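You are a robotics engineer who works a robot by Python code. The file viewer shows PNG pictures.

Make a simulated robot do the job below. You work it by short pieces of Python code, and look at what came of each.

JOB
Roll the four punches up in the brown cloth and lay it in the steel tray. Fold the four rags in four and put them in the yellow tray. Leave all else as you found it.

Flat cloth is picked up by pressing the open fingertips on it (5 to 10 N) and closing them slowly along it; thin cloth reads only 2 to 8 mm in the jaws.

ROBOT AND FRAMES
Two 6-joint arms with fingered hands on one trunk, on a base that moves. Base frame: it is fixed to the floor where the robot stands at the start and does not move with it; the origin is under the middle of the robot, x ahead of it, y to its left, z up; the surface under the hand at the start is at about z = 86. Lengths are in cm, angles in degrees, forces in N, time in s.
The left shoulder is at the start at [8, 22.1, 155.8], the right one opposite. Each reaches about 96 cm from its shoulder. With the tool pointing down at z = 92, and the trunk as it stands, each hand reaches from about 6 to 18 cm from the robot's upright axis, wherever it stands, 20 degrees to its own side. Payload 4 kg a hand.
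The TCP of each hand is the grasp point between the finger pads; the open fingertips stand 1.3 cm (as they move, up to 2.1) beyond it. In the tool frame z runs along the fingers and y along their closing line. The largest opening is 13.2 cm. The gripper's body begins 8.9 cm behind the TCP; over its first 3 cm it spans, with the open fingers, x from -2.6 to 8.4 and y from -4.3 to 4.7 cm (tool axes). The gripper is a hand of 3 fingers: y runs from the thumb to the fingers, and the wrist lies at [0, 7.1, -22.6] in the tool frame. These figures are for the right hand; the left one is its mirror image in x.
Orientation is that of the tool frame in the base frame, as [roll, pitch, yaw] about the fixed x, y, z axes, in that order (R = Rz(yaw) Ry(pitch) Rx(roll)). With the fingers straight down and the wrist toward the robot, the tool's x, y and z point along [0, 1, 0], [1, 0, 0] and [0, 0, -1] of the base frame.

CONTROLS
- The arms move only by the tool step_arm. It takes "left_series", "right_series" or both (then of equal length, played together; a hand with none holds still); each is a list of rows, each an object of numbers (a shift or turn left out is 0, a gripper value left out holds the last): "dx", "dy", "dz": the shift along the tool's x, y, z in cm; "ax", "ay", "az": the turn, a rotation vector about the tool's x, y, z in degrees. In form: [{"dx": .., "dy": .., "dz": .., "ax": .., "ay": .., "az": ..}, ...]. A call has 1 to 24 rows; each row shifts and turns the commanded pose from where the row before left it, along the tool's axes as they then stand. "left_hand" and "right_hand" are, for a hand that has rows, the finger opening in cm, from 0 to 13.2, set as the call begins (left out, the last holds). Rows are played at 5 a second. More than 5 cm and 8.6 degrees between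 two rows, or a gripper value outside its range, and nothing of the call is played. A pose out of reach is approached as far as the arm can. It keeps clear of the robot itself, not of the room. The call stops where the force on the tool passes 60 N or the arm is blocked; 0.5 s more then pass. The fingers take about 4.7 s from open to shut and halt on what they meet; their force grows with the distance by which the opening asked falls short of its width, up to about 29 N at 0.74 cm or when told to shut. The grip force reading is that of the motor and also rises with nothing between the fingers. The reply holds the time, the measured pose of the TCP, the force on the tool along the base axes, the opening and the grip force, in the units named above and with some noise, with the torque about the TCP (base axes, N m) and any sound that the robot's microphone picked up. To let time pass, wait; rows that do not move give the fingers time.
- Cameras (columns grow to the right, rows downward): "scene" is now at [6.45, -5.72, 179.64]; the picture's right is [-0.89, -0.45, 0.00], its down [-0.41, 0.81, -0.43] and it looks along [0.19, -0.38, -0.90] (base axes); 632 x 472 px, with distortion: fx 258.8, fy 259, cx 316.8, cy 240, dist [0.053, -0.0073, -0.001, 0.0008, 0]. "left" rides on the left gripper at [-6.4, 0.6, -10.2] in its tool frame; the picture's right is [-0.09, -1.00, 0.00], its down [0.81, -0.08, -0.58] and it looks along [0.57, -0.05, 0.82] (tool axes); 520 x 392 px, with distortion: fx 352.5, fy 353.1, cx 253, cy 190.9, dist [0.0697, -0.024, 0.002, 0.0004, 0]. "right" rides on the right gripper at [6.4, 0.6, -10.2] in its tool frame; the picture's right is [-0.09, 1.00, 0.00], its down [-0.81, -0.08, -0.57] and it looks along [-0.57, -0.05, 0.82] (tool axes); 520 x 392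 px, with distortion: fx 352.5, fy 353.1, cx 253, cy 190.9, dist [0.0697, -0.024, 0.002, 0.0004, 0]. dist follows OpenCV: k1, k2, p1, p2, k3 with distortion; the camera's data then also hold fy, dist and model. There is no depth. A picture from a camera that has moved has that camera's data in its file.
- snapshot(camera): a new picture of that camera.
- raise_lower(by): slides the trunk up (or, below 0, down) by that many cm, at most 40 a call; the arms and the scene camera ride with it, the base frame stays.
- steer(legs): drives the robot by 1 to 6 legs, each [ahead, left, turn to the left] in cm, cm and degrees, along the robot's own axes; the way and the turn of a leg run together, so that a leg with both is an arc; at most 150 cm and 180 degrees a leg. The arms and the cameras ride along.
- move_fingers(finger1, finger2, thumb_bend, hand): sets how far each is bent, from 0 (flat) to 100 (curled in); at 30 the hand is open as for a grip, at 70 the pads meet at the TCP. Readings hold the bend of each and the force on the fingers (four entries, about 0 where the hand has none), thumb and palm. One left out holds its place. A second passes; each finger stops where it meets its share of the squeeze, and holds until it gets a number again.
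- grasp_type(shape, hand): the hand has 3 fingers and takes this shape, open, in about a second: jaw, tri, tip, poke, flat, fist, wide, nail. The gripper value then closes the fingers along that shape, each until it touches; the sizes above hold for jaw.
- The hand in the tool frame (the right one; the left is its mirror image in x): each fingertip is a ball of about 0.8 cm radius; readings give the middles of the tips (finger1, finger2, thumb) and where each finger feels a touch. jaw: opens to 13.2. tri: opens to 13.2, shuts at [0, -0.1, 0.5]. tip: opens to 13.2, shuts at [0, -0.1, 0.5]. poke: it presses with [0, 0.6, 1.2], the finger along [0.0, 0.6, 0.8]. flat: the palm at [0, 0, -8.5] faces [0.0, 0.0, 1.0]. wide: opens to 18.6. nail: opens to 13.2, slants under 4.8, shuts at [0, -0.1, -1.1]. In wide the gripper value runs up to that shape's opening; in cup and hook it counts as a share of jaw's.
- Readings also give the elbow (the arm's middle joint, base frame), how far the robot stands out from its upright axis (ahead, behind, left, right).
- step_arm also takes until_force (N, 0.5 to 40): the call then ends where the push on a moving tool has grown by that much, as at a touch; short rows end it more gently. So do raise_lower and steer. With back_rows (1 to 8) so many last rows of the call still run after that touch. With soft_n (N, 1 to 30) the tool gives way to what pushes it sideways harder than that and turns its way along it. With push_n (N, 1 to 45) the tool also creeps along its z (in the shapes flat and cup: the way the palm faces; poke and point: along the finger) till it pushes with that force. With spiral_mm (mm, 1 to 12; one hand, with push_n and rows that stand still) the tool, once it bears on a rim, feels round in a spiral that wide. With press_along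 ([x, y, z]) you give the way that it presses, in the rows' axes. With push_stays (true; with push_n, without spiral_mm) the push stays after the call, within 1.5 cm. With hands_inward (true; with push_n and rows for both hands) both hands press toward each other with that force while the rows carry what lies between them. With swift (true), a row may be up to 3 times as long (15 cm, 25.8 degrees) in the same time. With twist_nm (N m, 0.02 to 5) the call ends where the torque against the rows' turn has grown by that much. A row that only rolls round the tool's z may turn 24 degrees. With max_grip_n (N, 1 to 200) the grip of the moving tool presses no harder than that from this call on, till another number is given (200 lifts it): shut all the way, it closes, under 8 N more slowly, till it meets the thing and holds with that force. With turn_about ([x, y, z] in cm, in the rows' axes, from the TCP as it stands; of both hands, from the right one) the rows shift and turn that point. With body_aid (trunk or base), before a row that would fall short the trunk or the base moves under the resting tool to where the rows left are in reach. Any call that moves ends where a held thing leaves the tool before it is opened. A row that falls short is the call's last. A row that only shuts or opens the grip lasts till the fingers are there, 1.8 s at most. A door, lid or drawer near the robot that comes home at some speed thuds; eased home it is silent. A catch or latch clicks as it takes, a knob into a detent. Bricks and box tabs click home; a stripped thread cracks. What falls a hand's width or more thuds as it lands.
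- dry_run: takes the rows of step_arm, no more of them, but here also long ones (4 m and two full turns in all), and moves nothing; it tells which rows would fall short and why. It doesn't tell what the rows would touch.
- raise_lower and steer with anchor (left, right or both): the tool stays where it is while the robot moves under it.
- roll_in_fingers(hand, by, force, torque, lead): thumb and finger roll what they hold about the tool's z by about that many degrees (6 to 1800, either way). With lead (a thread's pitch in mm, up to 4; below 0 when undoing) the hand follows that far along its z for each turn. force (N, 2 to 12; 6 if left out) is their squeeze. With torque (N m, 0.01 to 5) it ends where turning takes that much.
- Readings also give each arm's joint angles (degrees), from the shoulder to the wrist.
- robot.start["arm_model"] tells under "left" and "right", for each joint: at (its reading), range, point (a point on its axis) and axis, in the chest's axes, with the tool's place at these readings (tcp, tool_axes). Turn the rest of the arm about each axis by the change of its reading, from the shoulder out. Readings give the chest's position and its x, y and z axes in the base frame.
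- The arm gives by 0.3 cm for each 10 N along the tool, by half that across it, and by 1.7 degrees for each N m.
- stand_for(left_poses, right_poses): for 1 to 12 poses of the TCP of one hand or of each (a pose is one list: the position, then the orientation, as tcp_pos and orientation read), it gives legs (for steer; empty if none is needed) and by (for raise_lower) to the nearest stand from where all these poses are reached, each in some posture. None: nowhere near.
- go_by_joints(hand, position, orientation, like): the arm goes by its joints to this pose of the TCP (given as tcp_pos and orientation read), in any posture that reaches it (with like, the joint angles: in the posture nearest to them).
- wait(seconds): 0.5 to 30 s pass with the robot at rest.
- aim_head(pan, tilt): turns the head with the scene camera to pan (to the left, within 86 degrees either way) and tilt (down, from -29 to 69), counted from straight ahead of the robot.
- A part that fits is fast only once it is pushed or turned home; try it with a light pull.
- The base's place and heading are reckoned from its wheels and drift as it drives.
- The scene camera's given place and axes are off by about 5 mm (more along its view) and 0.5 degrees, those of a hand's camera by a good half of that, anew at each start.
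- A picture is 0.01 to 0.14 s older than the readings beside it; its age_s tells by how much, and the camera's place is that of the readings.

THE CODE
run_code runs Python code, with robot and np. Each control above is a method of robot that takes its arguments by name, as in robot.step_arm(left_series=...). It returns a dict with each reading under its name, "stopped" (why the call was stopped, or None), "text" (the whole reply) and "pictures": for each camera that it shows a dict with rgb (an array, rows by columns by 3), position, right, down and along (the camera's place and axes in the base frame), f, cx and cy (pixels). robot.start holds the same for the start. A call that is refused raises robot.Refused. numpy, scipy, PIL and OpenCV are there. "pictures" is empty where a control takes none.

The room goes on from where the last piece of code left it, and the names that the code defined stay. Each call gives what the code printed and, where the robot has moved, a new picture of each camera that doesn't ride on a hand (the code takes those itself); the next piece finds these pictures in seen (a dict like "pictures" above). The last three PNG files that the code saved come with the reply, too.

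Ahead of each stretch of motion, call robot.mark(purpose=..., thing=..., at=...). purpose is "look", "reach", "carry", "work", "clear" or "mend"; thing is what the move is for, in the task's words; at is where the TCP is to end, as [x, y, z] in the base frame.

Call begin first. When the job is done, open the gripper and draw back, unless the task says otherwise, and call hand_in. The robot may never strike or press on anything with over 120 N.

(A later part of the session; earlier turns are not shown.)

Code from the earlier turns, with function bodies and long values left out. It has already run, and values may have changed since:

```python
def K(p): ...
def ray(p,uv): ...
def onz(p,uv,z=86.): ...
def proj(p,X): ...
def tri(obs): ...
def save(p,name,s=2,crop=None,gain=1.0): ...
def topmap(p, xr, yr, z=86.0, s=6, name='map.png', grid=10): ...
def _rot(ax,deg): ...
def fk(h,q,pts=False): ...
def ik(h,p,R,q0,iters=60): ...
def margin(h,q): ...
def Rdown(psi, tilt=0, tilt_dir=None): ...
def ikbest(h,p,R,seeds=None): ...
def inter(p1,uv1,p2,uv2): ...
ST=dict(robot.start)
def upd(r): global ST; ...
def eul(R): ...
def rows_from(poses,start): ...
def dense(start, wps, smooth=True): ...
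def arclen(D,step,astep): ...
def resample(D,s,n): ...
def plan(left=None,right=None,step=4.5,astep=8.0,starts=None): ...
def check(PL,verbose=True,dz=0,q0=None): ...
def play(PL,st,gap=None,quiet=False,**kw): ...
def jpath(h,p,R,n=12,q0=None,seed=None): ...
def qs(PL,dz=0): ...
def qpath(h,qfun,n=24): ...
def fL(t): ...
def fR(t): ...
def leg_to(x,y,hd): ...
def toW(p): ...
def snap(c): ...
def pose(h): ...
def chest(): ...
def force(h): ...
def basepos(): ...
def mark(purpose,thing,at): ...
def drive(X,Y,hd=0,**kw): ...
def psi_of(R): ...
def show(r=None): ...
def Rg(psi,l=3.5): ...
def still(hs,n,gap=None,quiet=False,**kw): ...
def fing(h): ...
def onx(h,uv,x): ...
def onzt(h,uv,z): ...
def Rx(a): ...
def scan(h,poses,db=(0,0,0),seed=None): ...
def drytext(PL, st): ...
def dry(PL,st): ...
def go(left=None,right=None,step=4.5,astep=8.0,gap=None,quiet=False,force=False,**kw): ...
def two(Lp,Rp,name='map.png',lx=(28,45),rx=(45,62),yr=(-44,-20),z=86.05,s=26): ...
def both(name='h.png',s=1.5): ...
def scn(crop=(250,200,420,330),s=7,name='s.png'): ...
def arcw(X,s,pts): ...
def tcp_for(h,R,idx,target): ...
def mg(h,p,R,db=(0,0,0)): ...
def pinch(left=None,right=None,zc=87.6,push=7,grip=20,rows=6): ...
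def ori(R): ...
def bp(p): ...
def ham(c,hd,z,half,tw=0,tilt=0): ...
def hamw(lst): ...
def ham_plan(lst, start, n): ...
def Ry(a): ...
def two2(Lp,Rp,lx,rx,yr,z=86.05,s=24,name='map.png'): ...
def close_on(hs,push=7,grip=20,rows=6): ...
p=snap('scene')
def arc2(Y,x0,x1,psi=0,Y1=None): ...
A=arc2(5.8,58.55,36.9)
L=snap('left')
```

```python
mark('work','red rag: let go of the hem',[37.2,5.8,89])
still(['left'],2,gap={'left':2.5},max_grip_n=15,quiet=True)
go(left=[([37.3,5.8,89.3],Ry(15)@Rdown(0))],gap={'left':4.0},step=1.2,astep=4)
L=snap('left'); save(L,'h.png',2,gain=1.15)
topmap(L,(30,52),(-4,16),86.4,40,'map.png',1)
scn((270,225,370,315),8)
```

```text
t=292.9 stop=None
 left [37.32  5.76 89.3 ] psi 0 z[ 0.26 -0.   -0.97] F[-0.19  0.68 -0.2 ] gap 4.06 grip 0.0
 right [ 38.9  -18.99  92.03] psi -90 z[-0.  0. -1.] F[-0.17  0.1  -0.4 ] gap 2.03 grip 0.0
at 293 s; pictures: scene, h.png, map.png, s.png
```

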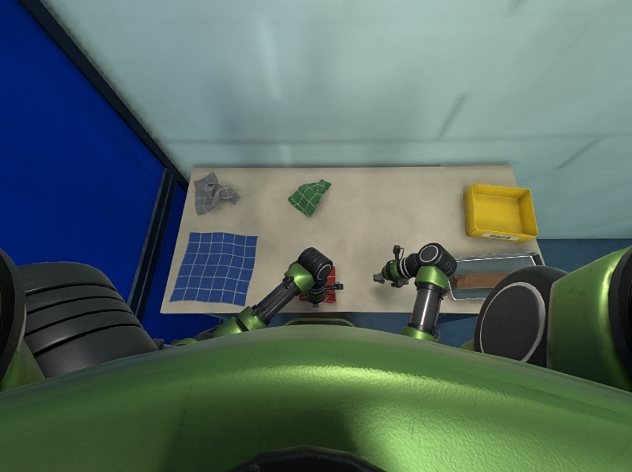

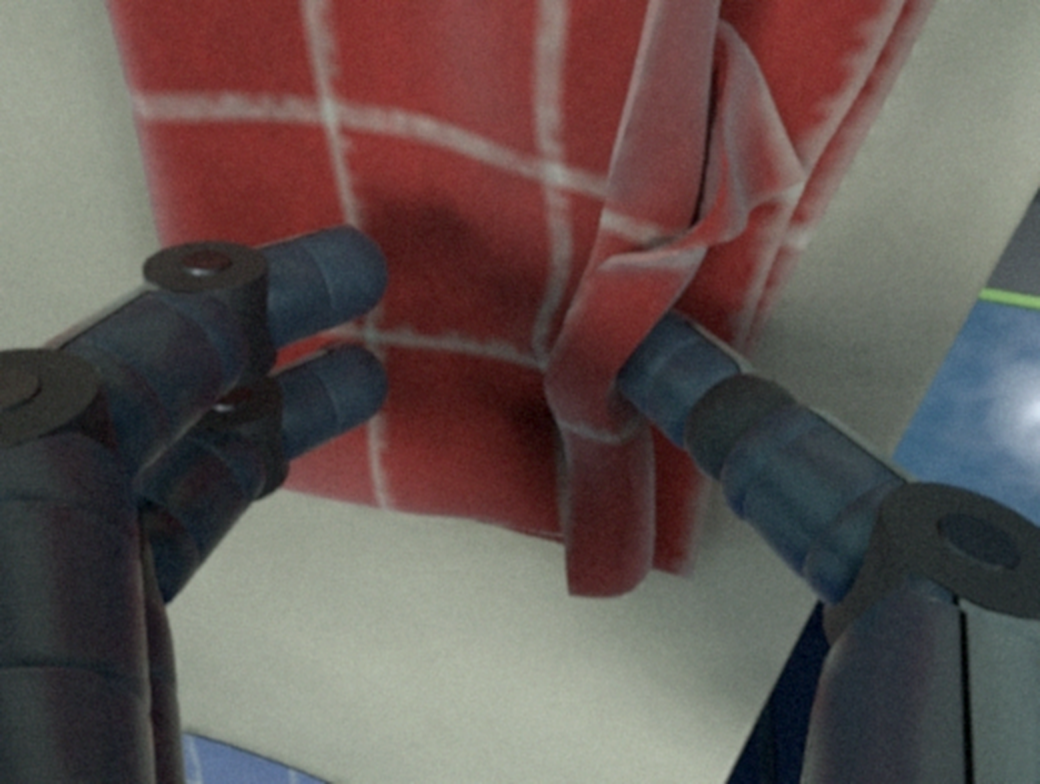

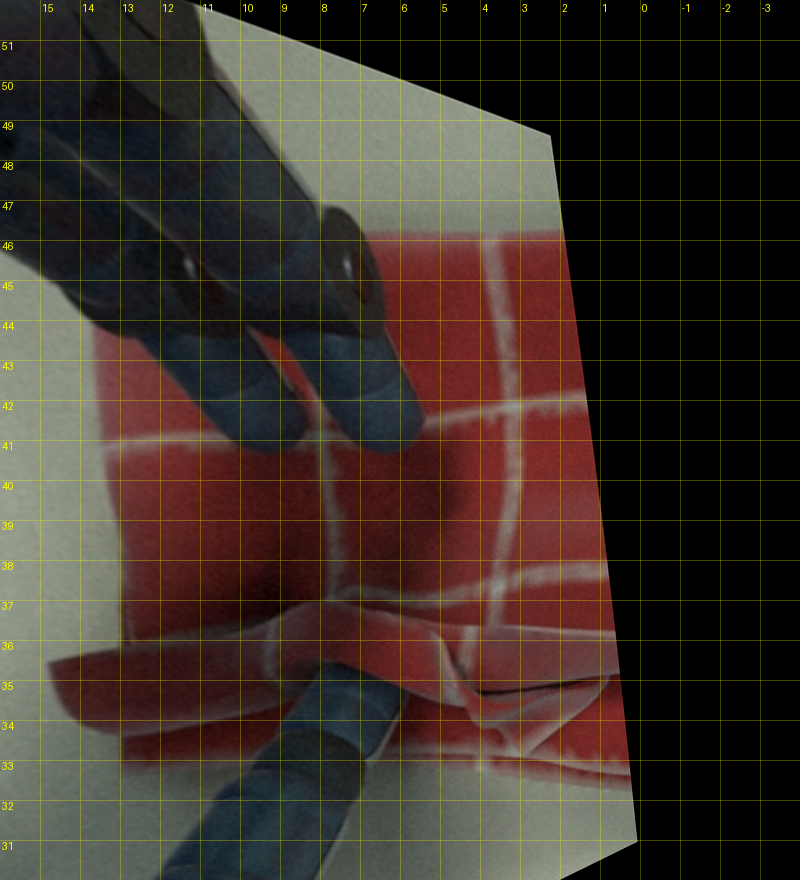

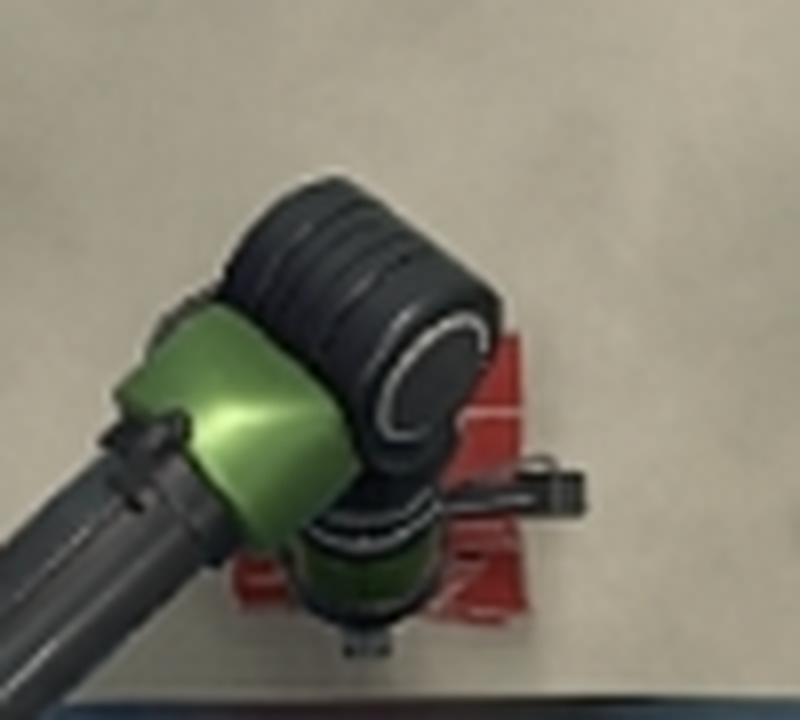

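```python
for a in (0,3,6,10):
    print(a,scan('left',[([36,5.8,88.4],Ry(a)@Rdown(0)),([33,5.8,88.3],Ry(a)@Rdown(0)),([29,5.8,88.3],Ry(a)@Rdown(0))],seed=ST['left_joint angles']))
print(ST['left_fingertips'])
```

```text
0 ['[-39, -6, 90, 27, -115, 44] m0 e0.0 elb[ 17.  27. 118.]', '[-43, -9, 93, 28, -113, 47] m2 e0.0 elb[ 15.  29. 118.]', '[-48, -13, 97, 31, -110, 52] m5 e0.0 elb[ 14.  31. 118.]']
3 ['[-41, -7, 92, 25, -113, 44] m2 e0.0 elb[ 16.  28. 118.]', '[-44, -11, 95, 27, -111, 48] m4 e0.0 elb[ 15.  29. 118.]', '[-50, -15, 98, 29, -108, 53] m7 e0.0 elb[ 13.  32. 119.]']
6 ['[-42, -9, 94, 24, -110, 45] m5 e0.0 elb[ 16.  28. 118.]', '[-46, -12, 97, 25, -108, 49] m7 e0.0 elb[ 14.  30. 118.]', '[-52, -16, 100, 27, -105, 54] m10 e0.0 elb[ 13.  32. 119.]']
10 ['[-44, -11, 96, 21, -107, 46] m8 e0.0 elb[ 15.  29. 118.]', '[-48, -14, 99, 23, -105, 50] m10 e0.0 elb[ 14.  31. 119.]', '[-55, -17, 102, 25, -102, 56] m13 e0.0 elb[ 13.  33. 119.]']
[[-1.13, 2.84, 0.54], [1.22, 2.82, 0.49], [0.01, -3.01, 0.41]]
at 293 s; pictures: none, as the robot has not moved
```

```python
mark('work','red rag: stroke the hem flat',[29.3,5.4,88.1])
R2=Ry(2)@Rdown(0)
go(left=[([36.0,5.6,88.5],Ry(3)@Rdown(0)),([33.5,5.4,88.15],R2),([29.5,5.4,88.05],R2),([28.6,5.4,88.8],R2),([29.5,6.5,92],Ry(12)@Rdown(0))],step=1.0,astep=4)
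L=snap('left'); save(L,'h.png',2,gain=1.15)
topmap(L,(28,50),(-4,16),86.4,40,'map.png',1)
scn((270,225,370,315),8)
```

```text
t=296.5 stop=None
 left [29.47  6.53 91.98] psi 0 z[ 0.21  0.   -0.98] F[-0.02  1.61 -0.3 ] gap 4.03 grip 0.1
 right [ 38.88 -18.97  92.04] psi -90 z[-0.  0. -1.] F[-0.13  0.18 -0.2 ] gap 2.03 grip 0.0
at 296 s; pictures: scene, h.png, map.png, s.png
```

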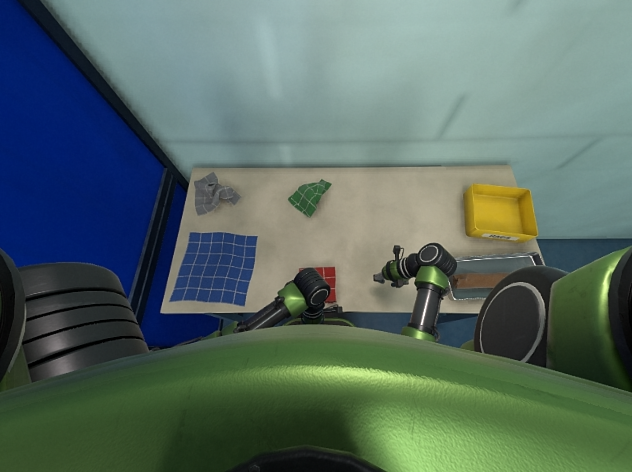

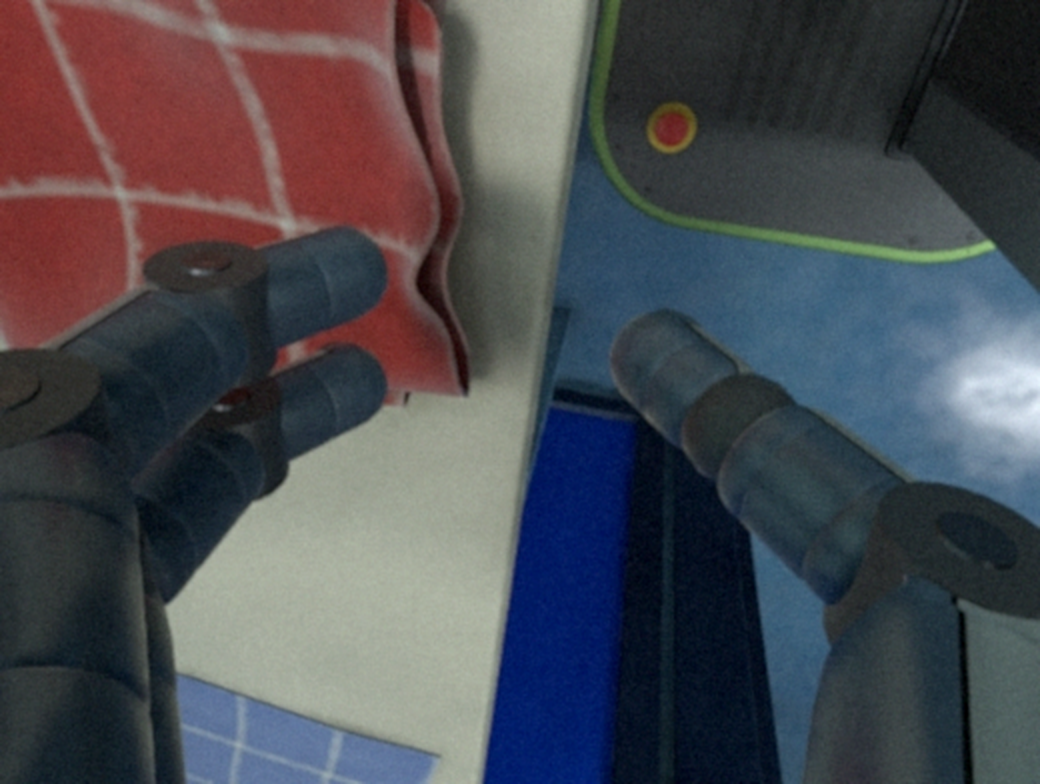

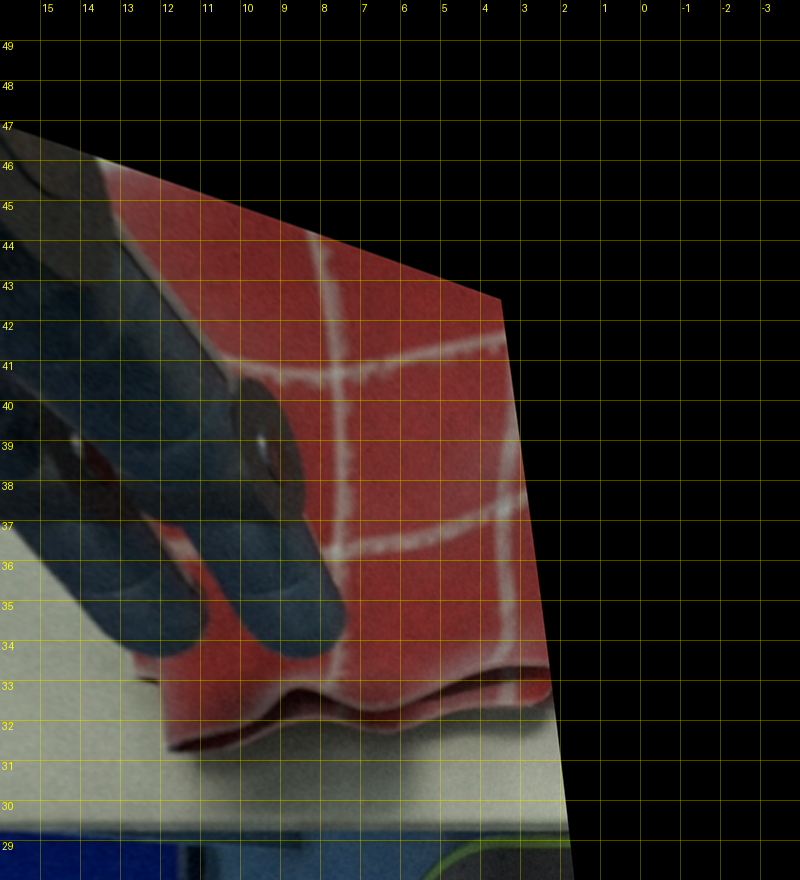

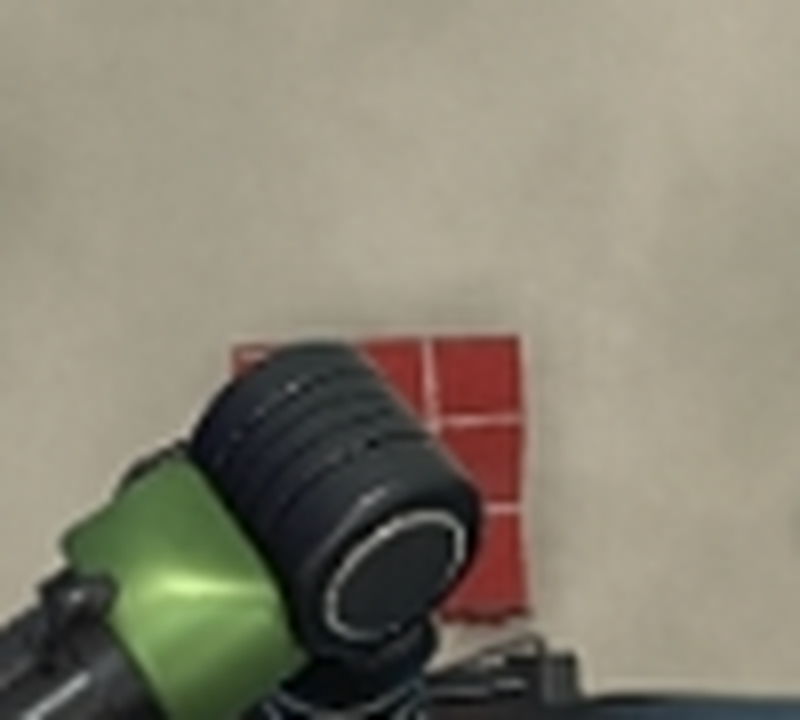

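```python
p=snap('scene')
save(p,'s.png',9,crop=(450,172,550,252))
topmap(p,(50,86),(-84,-46),93,20,'map.png',2)
topmap(p,(28,64),(24,60),86.1,20,'map0.png',2)
print(p['position'])
def traypath(c=(67.0,-64),hd=-8,zf=86.3,psi=-188):
    u=np.array([np.cos(np.radians(hd)),np.sin(np.radians(hd))]);out=[]
    for s,z,a in [(-14,103,25),(-6,103,25),(-5,13+zf,25),(-1.5,8.5+zf,22),(2,4.5+zf,18),(4,2+zf,15)]:
        q=np.array(c)+s*u
        out.append(([q[0],q[1],z+(3 if z==103 else 0)],Rdown(psi,a,hd)))
    return out
b=basepos();print(b)
for by in (-8,-14,-20,-26):
    print(by);
    for s in scan('right',traypath(),db=(0,by-b[1],0)): print('  ',s)
```

```text
[ 18.31   4.93 179.31]
[9.47 5.08 0.6 ]
-8
   [56, -3, 108, 50, -61, 125] m39 e0.0 elb[ 18. -32. 118.]
   [48, 6, 98, 45, -55, 131] m41 e0.0 elb[ 22. -36. 119.]
   [47, 7, 86, 51, -46, 120] m52 e0.0 elb[ 23. -36. 119.]
   [44, 13, 71, 52, -40, 117] m55 e0.0 elb[ 26. -39. 120.]
   [40, 23, 51, 55, -33, 112] m49 e0.0 elb[ 31. -42. 123.]
   [39, 33, 32, 63, -28, 102] m30 e0.0 elb[ 35. -45. 126.]
-14
   [50, -10, 115, 46, -57, 130] m32 e0.0 elb[ 15. -34. 118.]
   [42, -1, 105, 40, -51, 137] m35 e0.0 elb[ 20. -38. 118.]
   [41, 0, 93, 46, -43, 127] m45 e0.0 elb[ 20. -39. 118.]
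   [38, 7, 79, 46, -37, 126] m46 e0.0 elb[ 24. -41. 119.]
   [35, 16, 62, 46, -32, 124] m48 e0.0 elb[ 28. -44. 121.]
   [33, 23, 49, 48, -27, 120] m47 e0.0 elb[ 32. -46. 123.]
-20
   [41, -17, 121, 40, -51, 137] m26 e0.0 elb[ 12. -37. 119.]
   [34, -6, 111, 32, -47, 145] m27 e0.0 elb[ 17. -42. 118.]
   [33, -5, 99, 39, -38, 136] m36 e0.0 elb[ 17. -42. 118.]
   [31, 2, 85, 38, -33, 136] m36 e0.0 elb[ 21. -45. 119.]
   [28, 10, 70, 37, -29, 136] m36 e0.0 elb[ 26. -47. 120.]
   [27, 16, 58, 37, -26, 135] m37 e0.0 elb[ 30. -49. 121.]
-26
   [30, -23, 125, 30, -43, 148] m22 e0.0 elb[  8. -43. 120.]
   [25, -11, 115, 22, -43, 156] m16 e0.0 elb[ 14. -47. 118.]
   [24, -10, 103, 27, -33, 150] m22 e0.0 elb[ 15. -47. 118.]
   [22, -3, 90, 26, -29, 150] m22 e0.0 elb[ 19. -49. 118.]
   [21, 6, 75, 24, -26, 151] m21 e0.0 elb[ 24. -51. 119.]
   [20, 12, 64, 24, -24, 151] m21 e0.0 elb[ 28. -52. 120.]
at 296 s; pictures: s.png, map.png, map0.png
```

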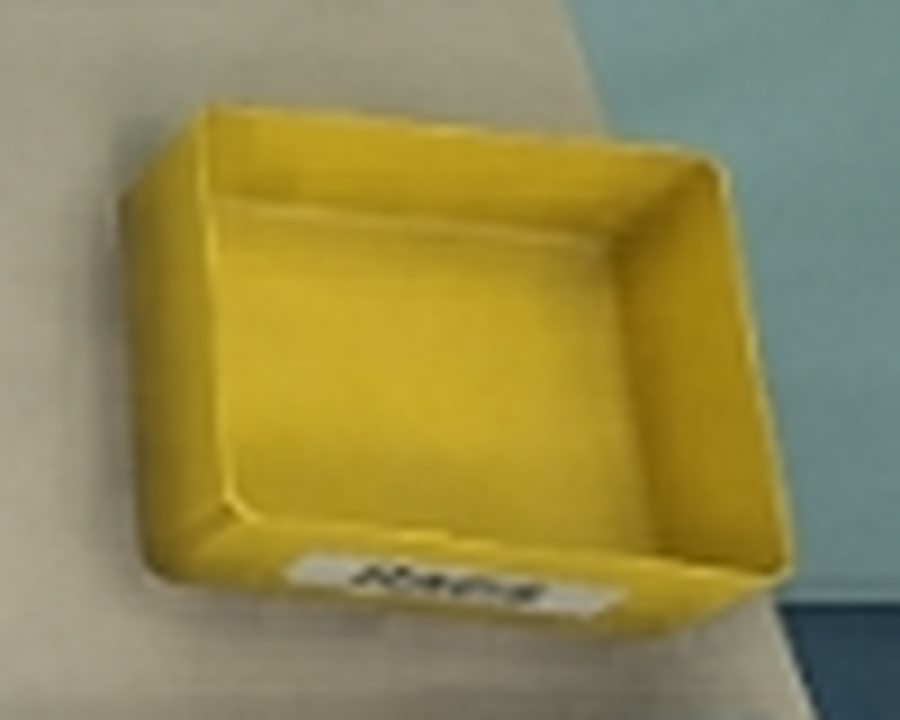

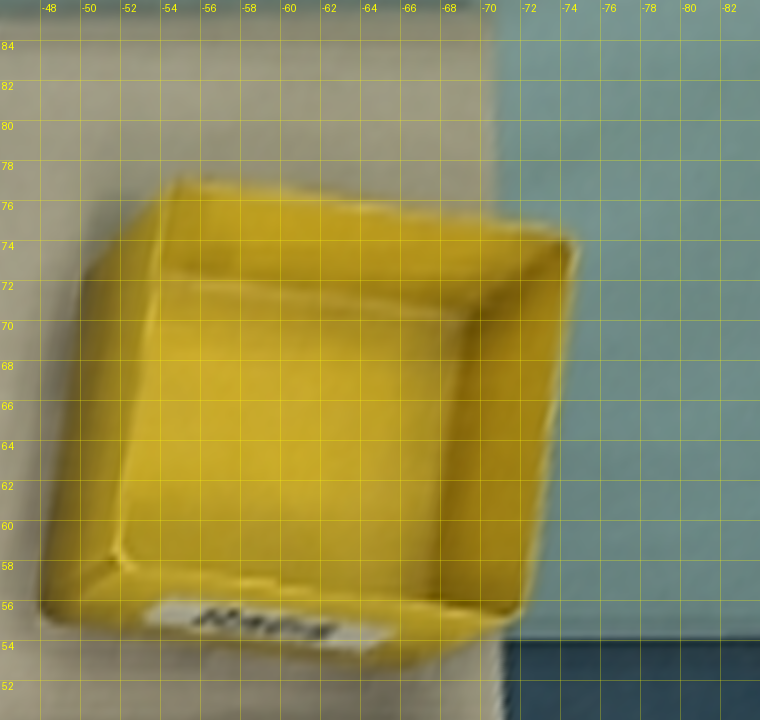

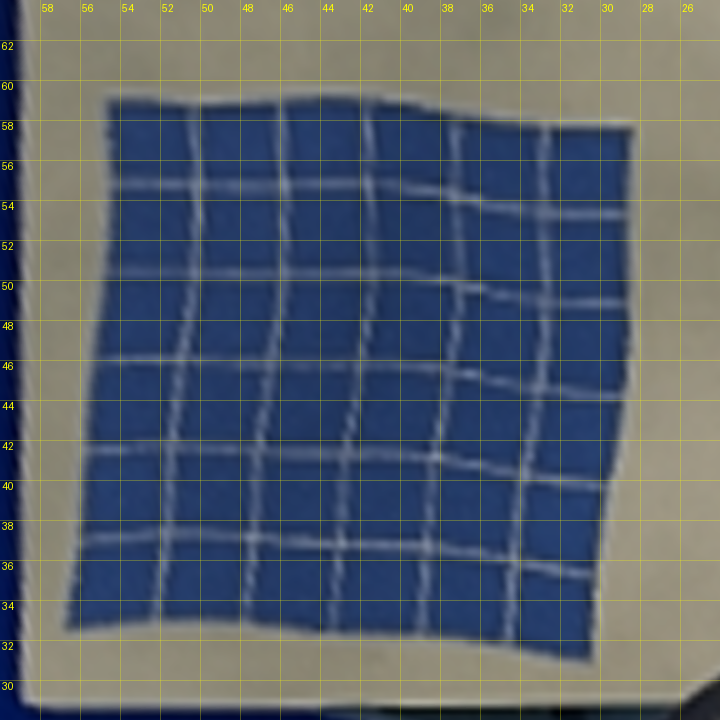

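```python
mark('reach','folded red rag (right hand), blue rag (left hand)',[39.3,10.2,90.2])
Lw=[([35,18,94],Ry(8)@Rdown(40)),([44.4,32.3,90.2],Rdown(80))]
Rw=[([39,-5,92.5],Rdown(-90)),([39.3,10.2,90.2],Rdown(-90))]
PL,st=plan(Lw,Rw); check(PL); print(drytext(PL,st)); print(qs(PL))
```

```text
left rows 11 min margin 5 err 0.00 maxjump 9 end q [  23.  -10.    0.   97.   34. -108.   62.]
right rows 11 min margin 17 err 0.00 maxjump 7 end q [-42. -12.   0.  99.  33. -62. 123.]
every row is in reach
{'left': array([[ -47.96,  -21.74,    0.  ,  111.7 ,   25.01, -105.25,   58.11,    0.  ],
       [ -40.78,  -23.69,    0.  ,  113.54,   26.32, -104.8 ,   57.92,    0.  ],
       [ -33.05,  -25.19,    0.  ,  115.  ,   27.57, -104.82,   57.32,    0.  ],
       [ -24.93,  -26.19,    0.  ,  116.08,   28.78, -105.33,   56.52,    0.  ],
       [ -16.63,  -26.64,    0.  ,  116.79,   29.98, -106.25,   55.78,    0.  ],
       [  -7.98,  -25.66,    0.  ,  115.65,   30.73, -107.59,   54.85,    0.  ],
       [   0.19,  -23.33,    0.  ,  112.83,   31.17, -108.82,   54.43,    0.  ],
       [   7.27,  -20.48,    0.  ,  109.54,   31.77, -109.57,   55.07,    0.  ],
       [  13.3 ,  -17.26,    0.  ,  105.8 ,   32.54, -109.74,   56.64,    0.  ],
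       [  18.42,  -13.76,    0.  ,  101.64,   33.46, -109.27,   58.96,    0.  ],
       [  22.75,  -10.05,    0.  ,   97.05,   34.46, -108.15,   61.82,    0.  ]]), 'right': array([[ 16.39, -23.3 ,   0.  , 110.72,  38.62, -98.37,  76.17,   0.  ],
       [  9.71, -24.19,   0.  , 111.46,  39.48, -94.06,  81.24,   0.  ],
       [  2.78, -24.61,   0.  , 111.88,  39.98, -89.64,  86.53,   0.  ],
       [ -4.21, -24.53,   0.  , 111.98,  40.06, -85.29,  91.95,   0.  ],
       [-11.06, -23.96,   0.  , 111.76,  39.7 , -81.18,  97.43,   0.  ],
       [-17.52, -22.81,   0.  , 110.52,  39.  , -77.02, 102.44,   0.  ],
       [-23.5 , -21.23,   0.  , 108.76,  38.03, -73.16, 107.16,   0.  ],
       [-28.95, -19.29,   0.  , 106.69,  36.85, -69.74, 111.63,   0.  ],
       [-33.86, -17.04,   0.  , 104.31,  35.53, -66.73, 115.81,   0.  ],
       [-38.24, -14.54,   0.  , 101.61,  34.15, -64.08, 119.64,   0.  ],
       [-42.13, -11.81,   0.  ,  98.61,  32.77, -61.7 , 123.1 ,   0.  ]])}
at 296 s; pictures: scene
```

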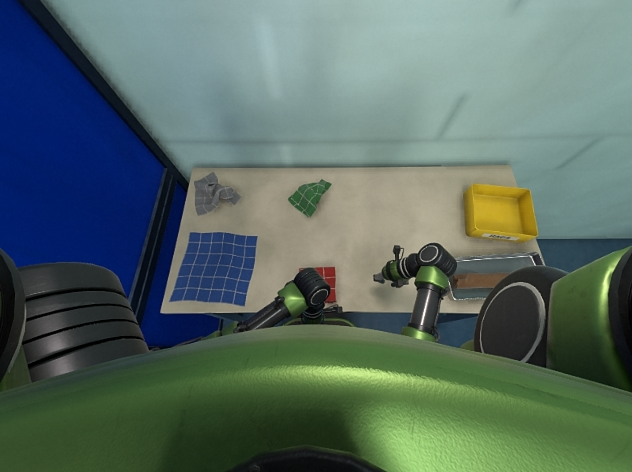

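```python
Lw=[([38,17.5,93.5],Ry(6)@Rdown(45)),([44.4,32.3,90.2],Rdown(90))]
go(left=Lw,right=Rw,gap={'left':2.5,'right':3.0})
Lp,Rp=both('h.png')
topmap(Rp,(28,50),(0,20),86.5,36,'map.png',1)
scn((270,225,370,315),8)
```

```text
t=299.5 stop=None
 left [44.34 32.34 90.12] psi 90 z[-0. -0. -1.] F[ 5.53 -4.67 -5.8 ] gap 2.44 grip 0.1
 right [39.35 10.22 90.2 ] psi -90 z[-0. -0. -1.] F[0. 0. 0.] gap 2.99 grip 0.0
at 299 s; pictures: scene, h.png, map.png, s.png
```

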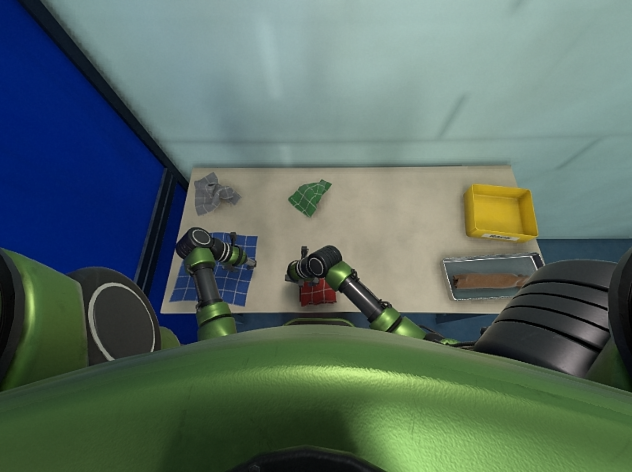

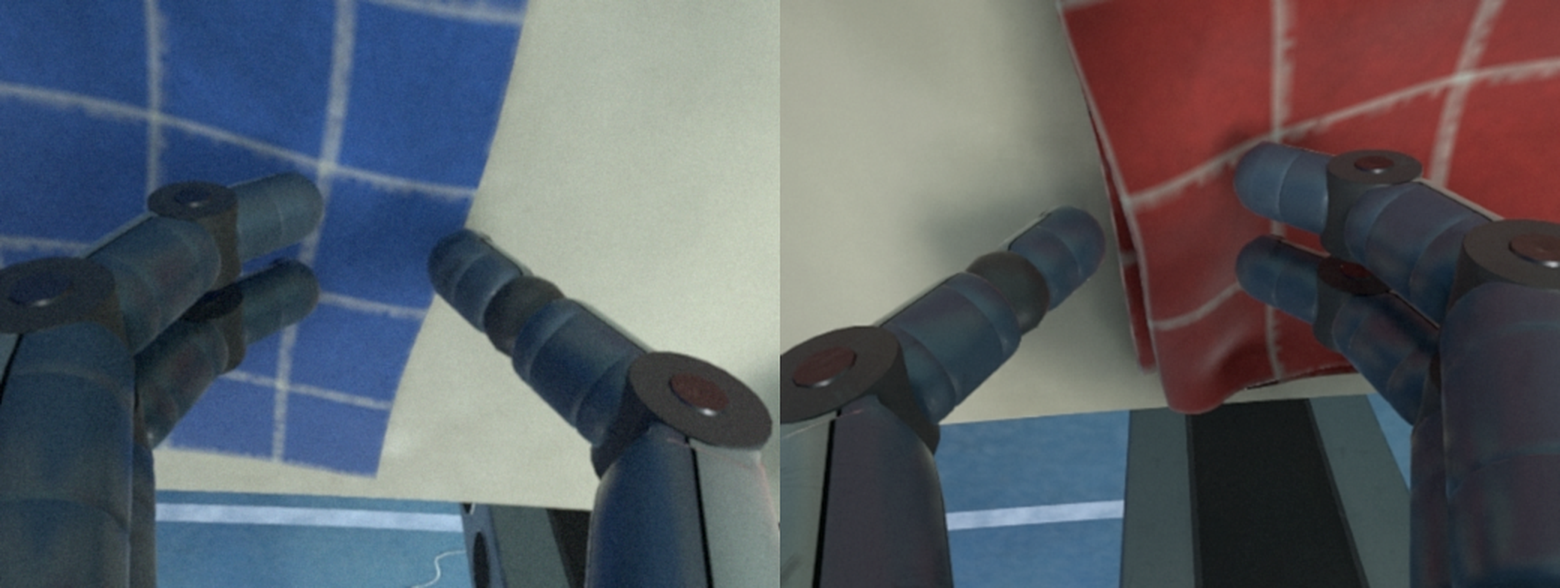

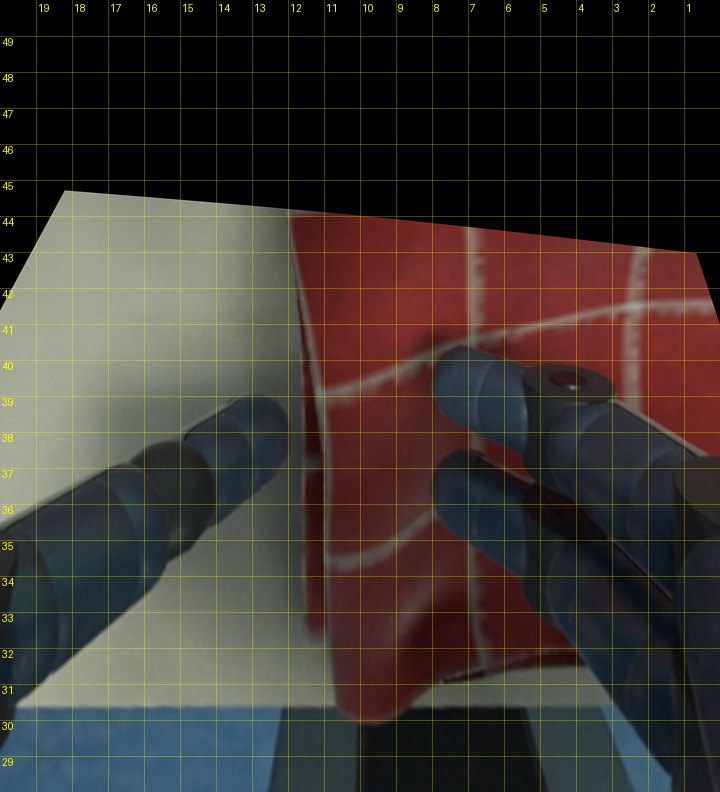

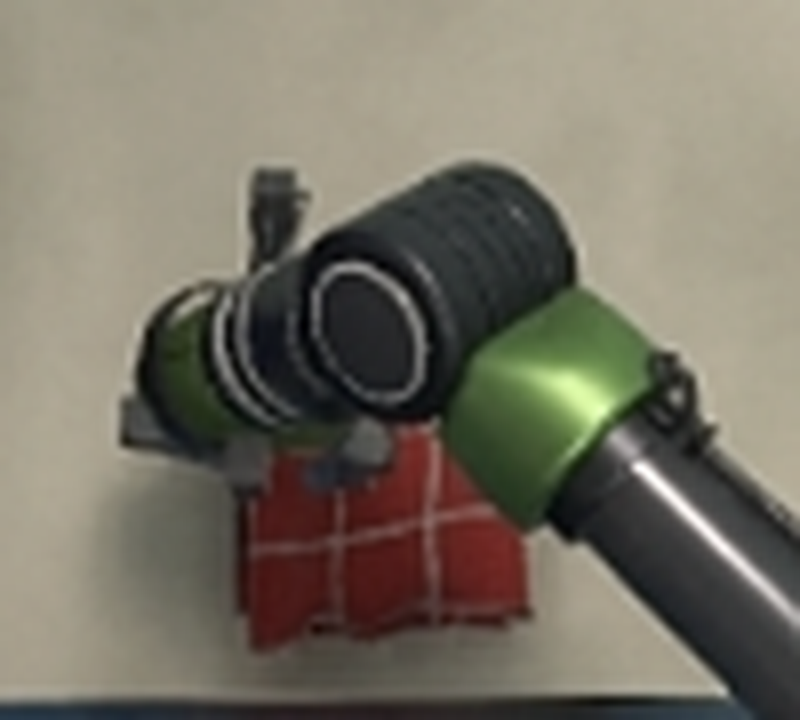

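```python
mark('reach','folded red rag: pinch; blue rag: fingertips on it',[39.2,9.2,87.8])
go(left=[([44.4,32.4,88.25],Rdown(90))],right=[([39.2,9.2,88.7],Rdown(-90))],step=1.2,quiet=True)
go(left=[([44.4,32.4,87.3],Rdown(90))],right=[([39.2,9.2,87.4],Rdown(-90))],step=0.25,until_force=3)
close_on(['right'],push=7,grip=22,rows=7)
Lp,Rp=both('h.png')
```

```text
t=302.4 stop=stopped in row 6 (right hand): the force on the tool changed by as much as was asked; the commanded pose now lies on the row's line, as far along as the tool got
 left [44.41 32.43 87.55] psi 90 z[ 0.  0. -1.] F[ 0.57 -0.2   1.1 ] gap 2.49 grip 0.1
 right [39.21  9.24 87.72] psi -90 z[ 0.01 -0.   -1.  ] F[ 0.17 -0.32  1.  ] gap 3.07 grip 0.0
pressed {'right': (array([39.22,  9.21, 87.69]), array([-0.67, -1.  ,  8.7 ]), [0.0, 0.1, 0.0, 0.1, 0.0, 0.0])}
t=307.2 stop=None
 left [44.44 32.44 87.54] psi 90 z[ 0.    0.01 -1.  ] F[-0.04 -0.89  1.3 ] gap 2.49 grip 0.1
 right [39.25  9.28 87.53] psi -90 z[ 0.01  0.   -1.  ] F[-0.16 -0.71  6.2 ] gap 0.23 grip 22.0
at 307 s; pictures: scene, h.png
```

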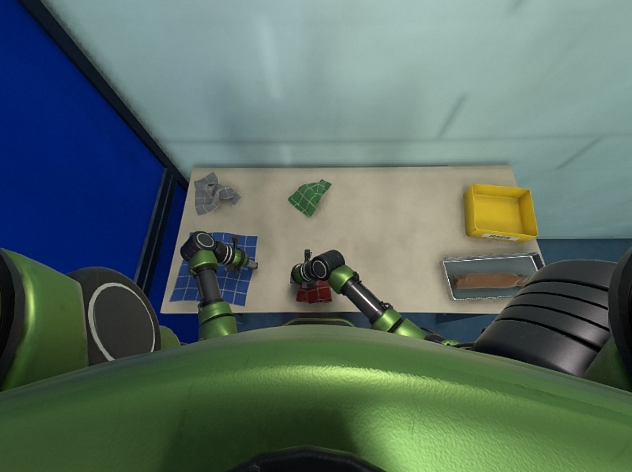

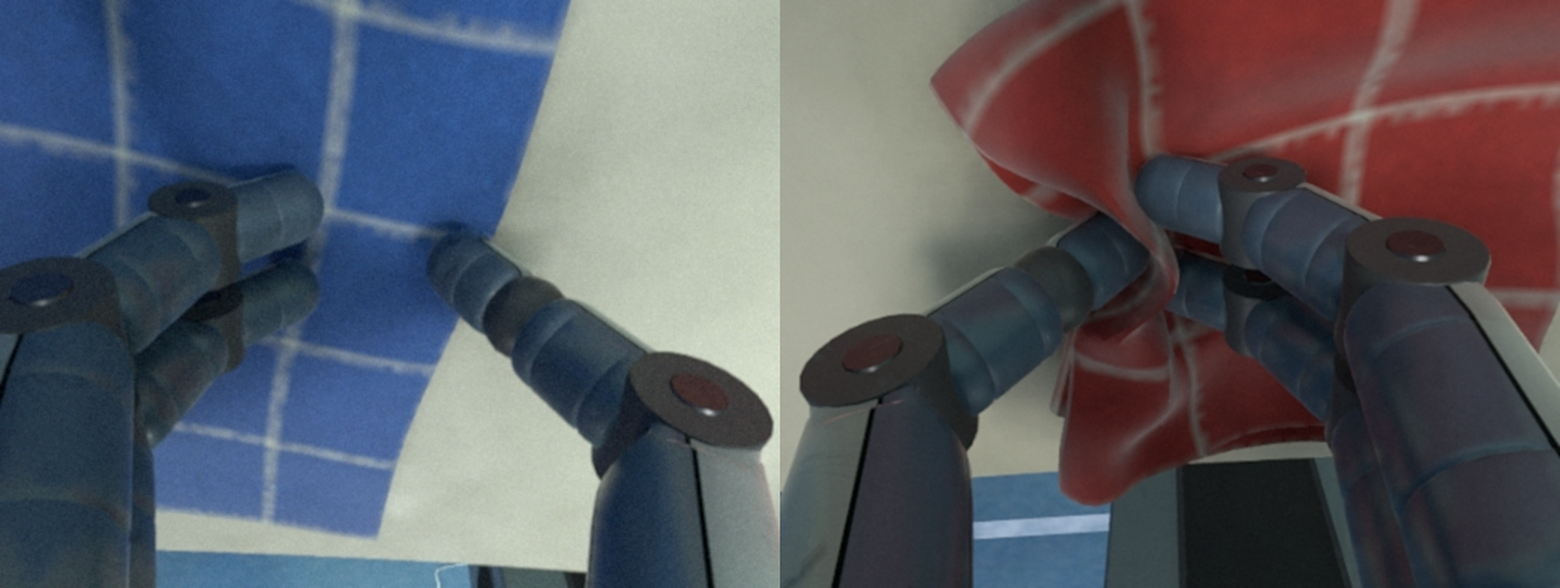

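```python
mark('carry','folded red rag to the yellow tray',[44,-2,102])
W_=[([39.4,8.8,91],Rdown(-90)),([40.5,6,96],Ry(5)@Rdown(-92)),([44,-1,101.5],Ry(14)@Rdown(-100))]
PL,st=plan(None,W_,2.0,4);check(PL)
go(right=W_,step=2.0,astep=4)
Rp=snap('right'); save(Rp,'h.png',2,gain=1.15)
scn((280,215,380,315),8)
```

```text
right rows 10 min margin 21 err 0.00 maxjump 4 end q [-24. -25.   0. 126.  30. -68. 116.]
t=309.9 stop=None
 left [44.45 32.44 87.54] psi 90 z[ 0.    0.01 -1.  ] F[ 0.21 -0.23  1.1 ] gap 2.49 grip 0.0
 right [ 43.95  -1.09 101.22] psi -100 z[ 0.24  0.   -0.97] F[ 0.22 -0.01 -1.2 ] gap 0.23 grip 21.5
at 310 s; pictures: scene, h.png, s.png
```

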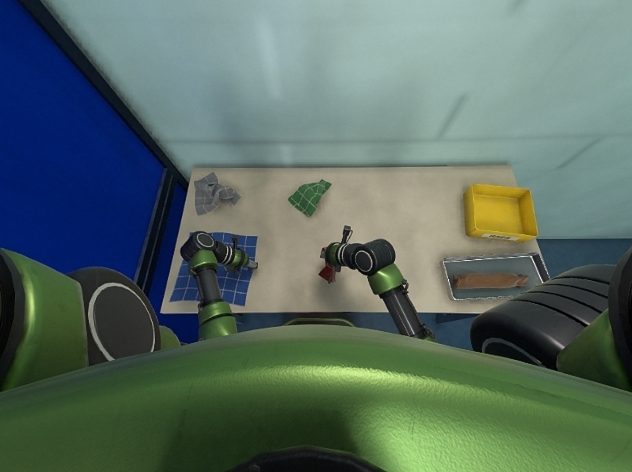

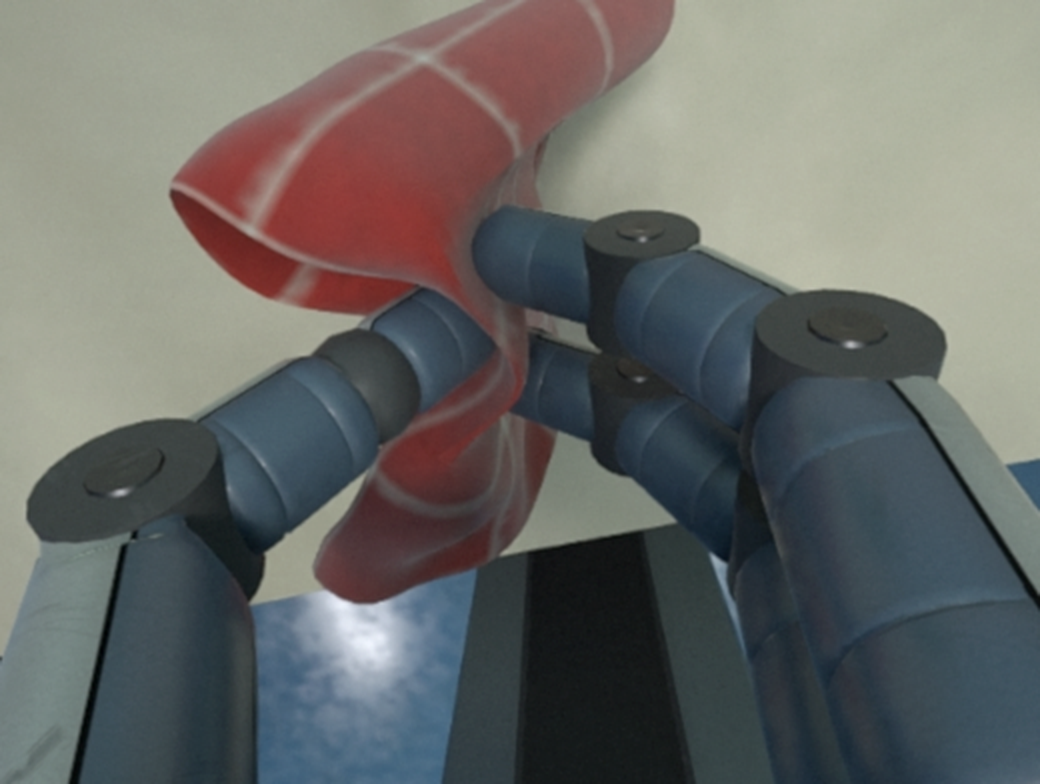

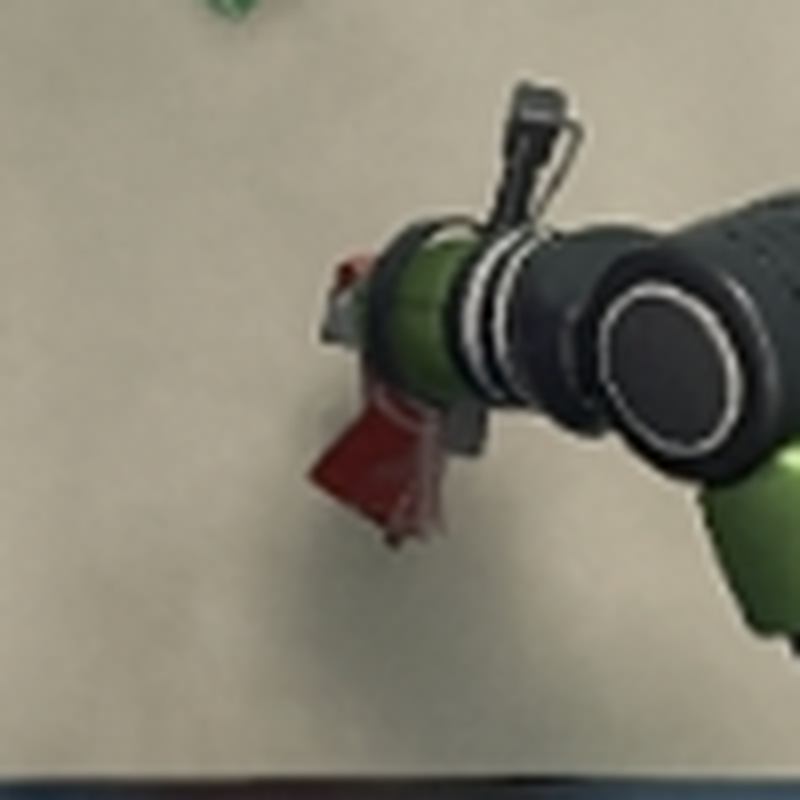

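```python
ims=[snap('scene')['rgb'].astype(float) for i in range(4)]
p=snap('scene'); p['rgb']=np.mean(ims,0).astype(np.uint8)
save(p,'s.png',20,crop=(310,240,350,290),gain=1.6)
for z in (100,96,92,88):
    print(z,[np.round(onz(p,uv,z),1) for uv in [(318.7,274.3),(329,283),(335,281),(327,264)]])
ims=[snap('right')['rgb'].astype(float) for i in range(4)]
Rp['rgb']=np.mean(ims,0).astype(np.uint8); save(Rp,'h.png',5,crop=(140,100,320,310),gain=1.5)
```

```text
100 [array([ 38.7,   4.5, 100. ]), array([ 36. ,   1.3, 100. ]), array([ 36.7,  -0.6, 100. ]), array([ 42.1,   1.8, 100. ])]
96 [array([39.8,  4.4, 96. ]), array([36.9,  1.1, 96. ]), array([37.6, -0.9, 96. ]), array([43.3,  1.7, 96. ])]
92 [array([40.8,  4.4, 92. ]), array([37.8,  0.9, 92. ]), array([38.5, -1.1, 92. ]), array([44.5,  1.5, 92. ])]
88 [array([41.8,  4.4, 88. ]), array([38.7,  0.7, 88. ]), array([39.4, -1.4, 88. ]), array([45.7,  1.4, 88. ])]
at 310 s; pictures: s.png, h.png
```

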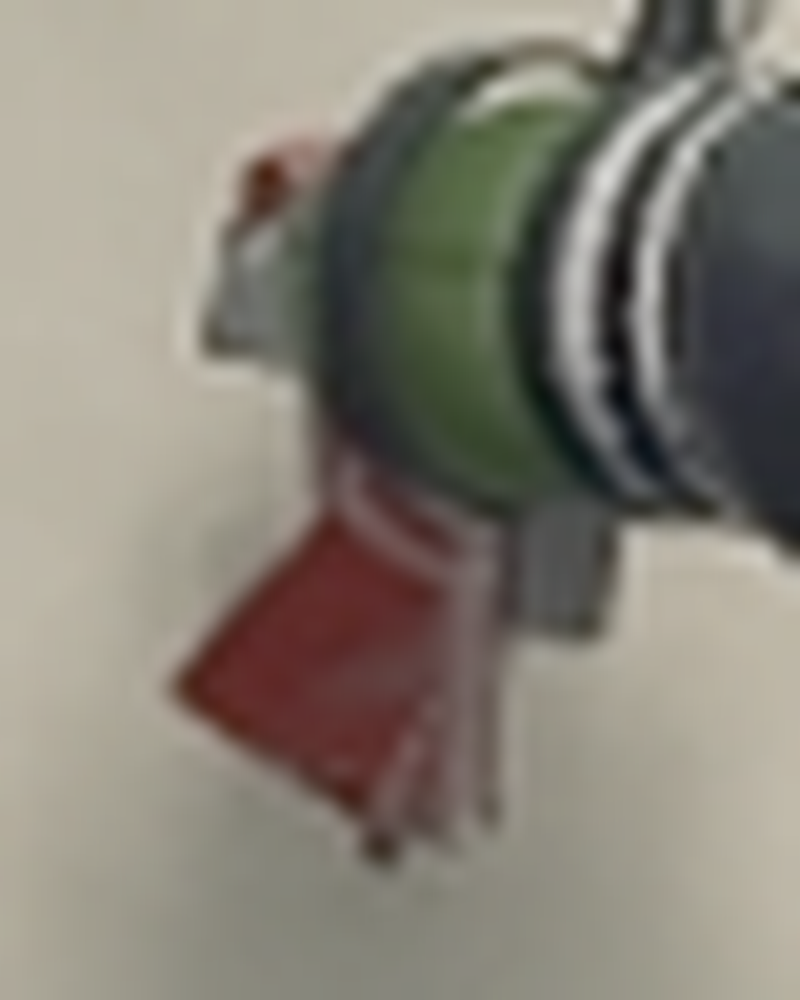

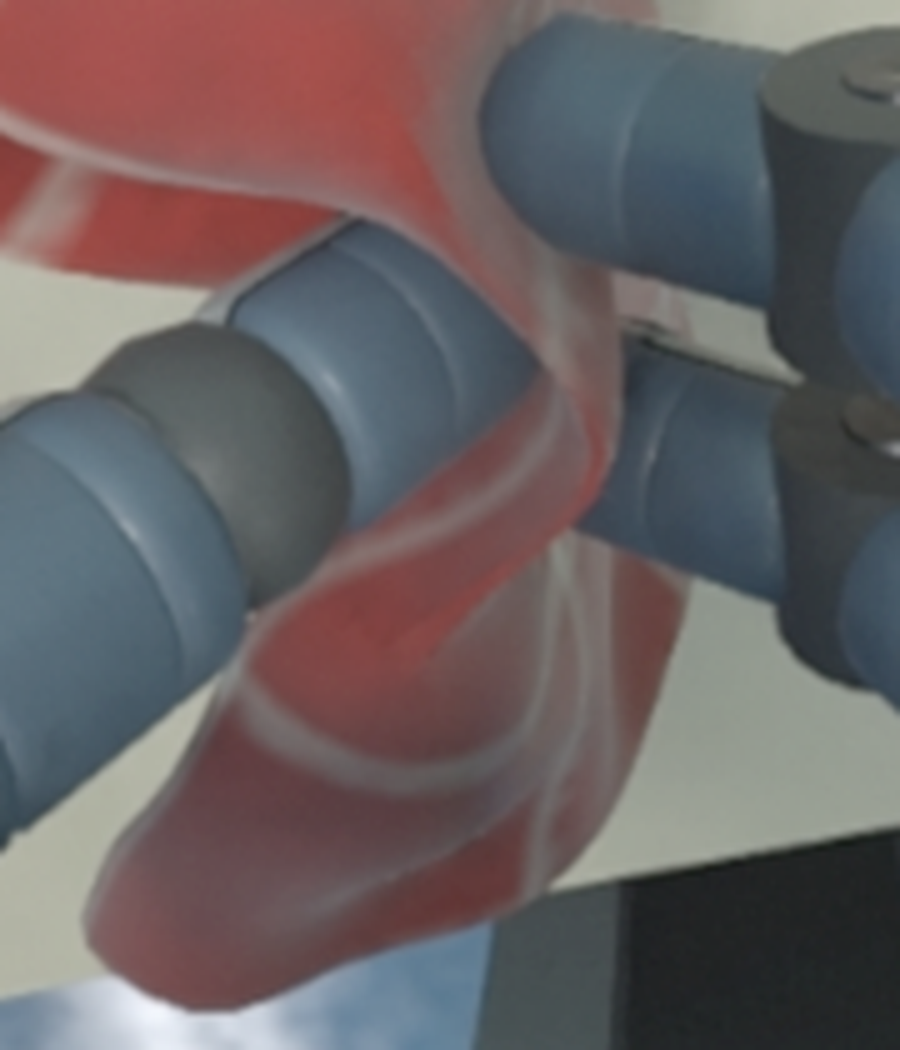

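```python
for z in (102,100,98,96,94,92,90,88):
    X=onz(p,(318.7,274.3),z); print(z,np.round(X,1),np.round(proj(Rp,X)*2))
print(Rp['position'])
for z in (102,100,98,96,94):
    X=onz(Rp,(160,285),z); print('nearcorner',z,np.round(X,1),np.round((proj(p,X)-[310,240])*20))
for z in (104,102,100,98,96,94):
    X=onz(Rp,(86,93),z); print('spine',z,np.round(X,1),np.round((proj(p,X)-[310,240])*20))
```

```text
102 [ 38.2   4.5 102. ] [[300. 691.]]
100 [ 38.7   4.5 100. ] [[323. 602.]]
98 [39.3  4.5 98. ] [[342. 531.]]
96 [39.8  4.4 96. ] [[357. 473.]]
94 [40.3  4.4 94. ] [[369. 425.]]
92 [40.8  4.4 92. ] [[380. 384.]]
90 [41.3  4.4 90. ] [[389. 348.]]
88 [41.8  4.4 88. ] [[396. 318.]]
[ 47.46  -2.9  112.6 ]
nearcorner 102 [ 40.8   3.1 102. ] [[263. 523.]]
nearcorner 100 [ 39.6   4.2 100. ] [[188. 636.]]
nearcorner 98 [38.3  5.4 98. ] [[116. 744.]]
nearcorner 96 [37.1  6.5 96. ] [[ 46. 849.]]
nearcorner 94 [35.8  7.7 94. ] [[-21. 951.]]
spine 104 [ 47.7   1.8 104. ] [[351.  62.]]
spine 102 [ 47.8   2.9 102. ] [[278. 103.]]
spine 100 [ 47.8   3.9 100. ] [[208. 143.]]
spine 98 [47.9  5.  98. ] [[142. 182.]]
spine 96 [47.9  6.1 96. ] [[ 78. 218.]]
spine 94 [48.   7.2 94. ] [[ 17. 254.]]
at 310 s; pictures: none, as the robot has not moved
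```

```python
mark('carry','red rag toward the yellow tray; blue rag slid along to the folding place',[44.5,-18,101])
still(['left'],2,push_n=4,push_stays=True)
r=drive(10.2,-12,0); show()
scn((170,190,400,320),5)
```

```text
t=311.1 stop=None
 left [44.45 32.45 87.51] psi 90 z[ 0.    0.01 -1.  ] F[-0.35  0.19  3.2 ] gap 2.49 grip 0.1
 right [ 43.96  -1.1  101.23] psi -100 z[ 0.24 -0.   -0.97] F[-0.01 -0.22 -1.1 ] gap 0.23 grip 22.3
base [  9.68 -12.07   0.1 ] None
t=313.5 stop=None
 left [45.23 15.43 87.52] psi 90 z[ 0.  0. -1.] F[ 0.69 -0.61  4.8 ] gap 2.49 grip 0.0
 right [ 44.46 -18.08 101.24] psi -100 z[ 0.24 -0.   -0.97] F[ 0.44 -0.24 -1.1 ] gap 0.23 grip 22.3
at 314 s; pictures: scene, s.png
```

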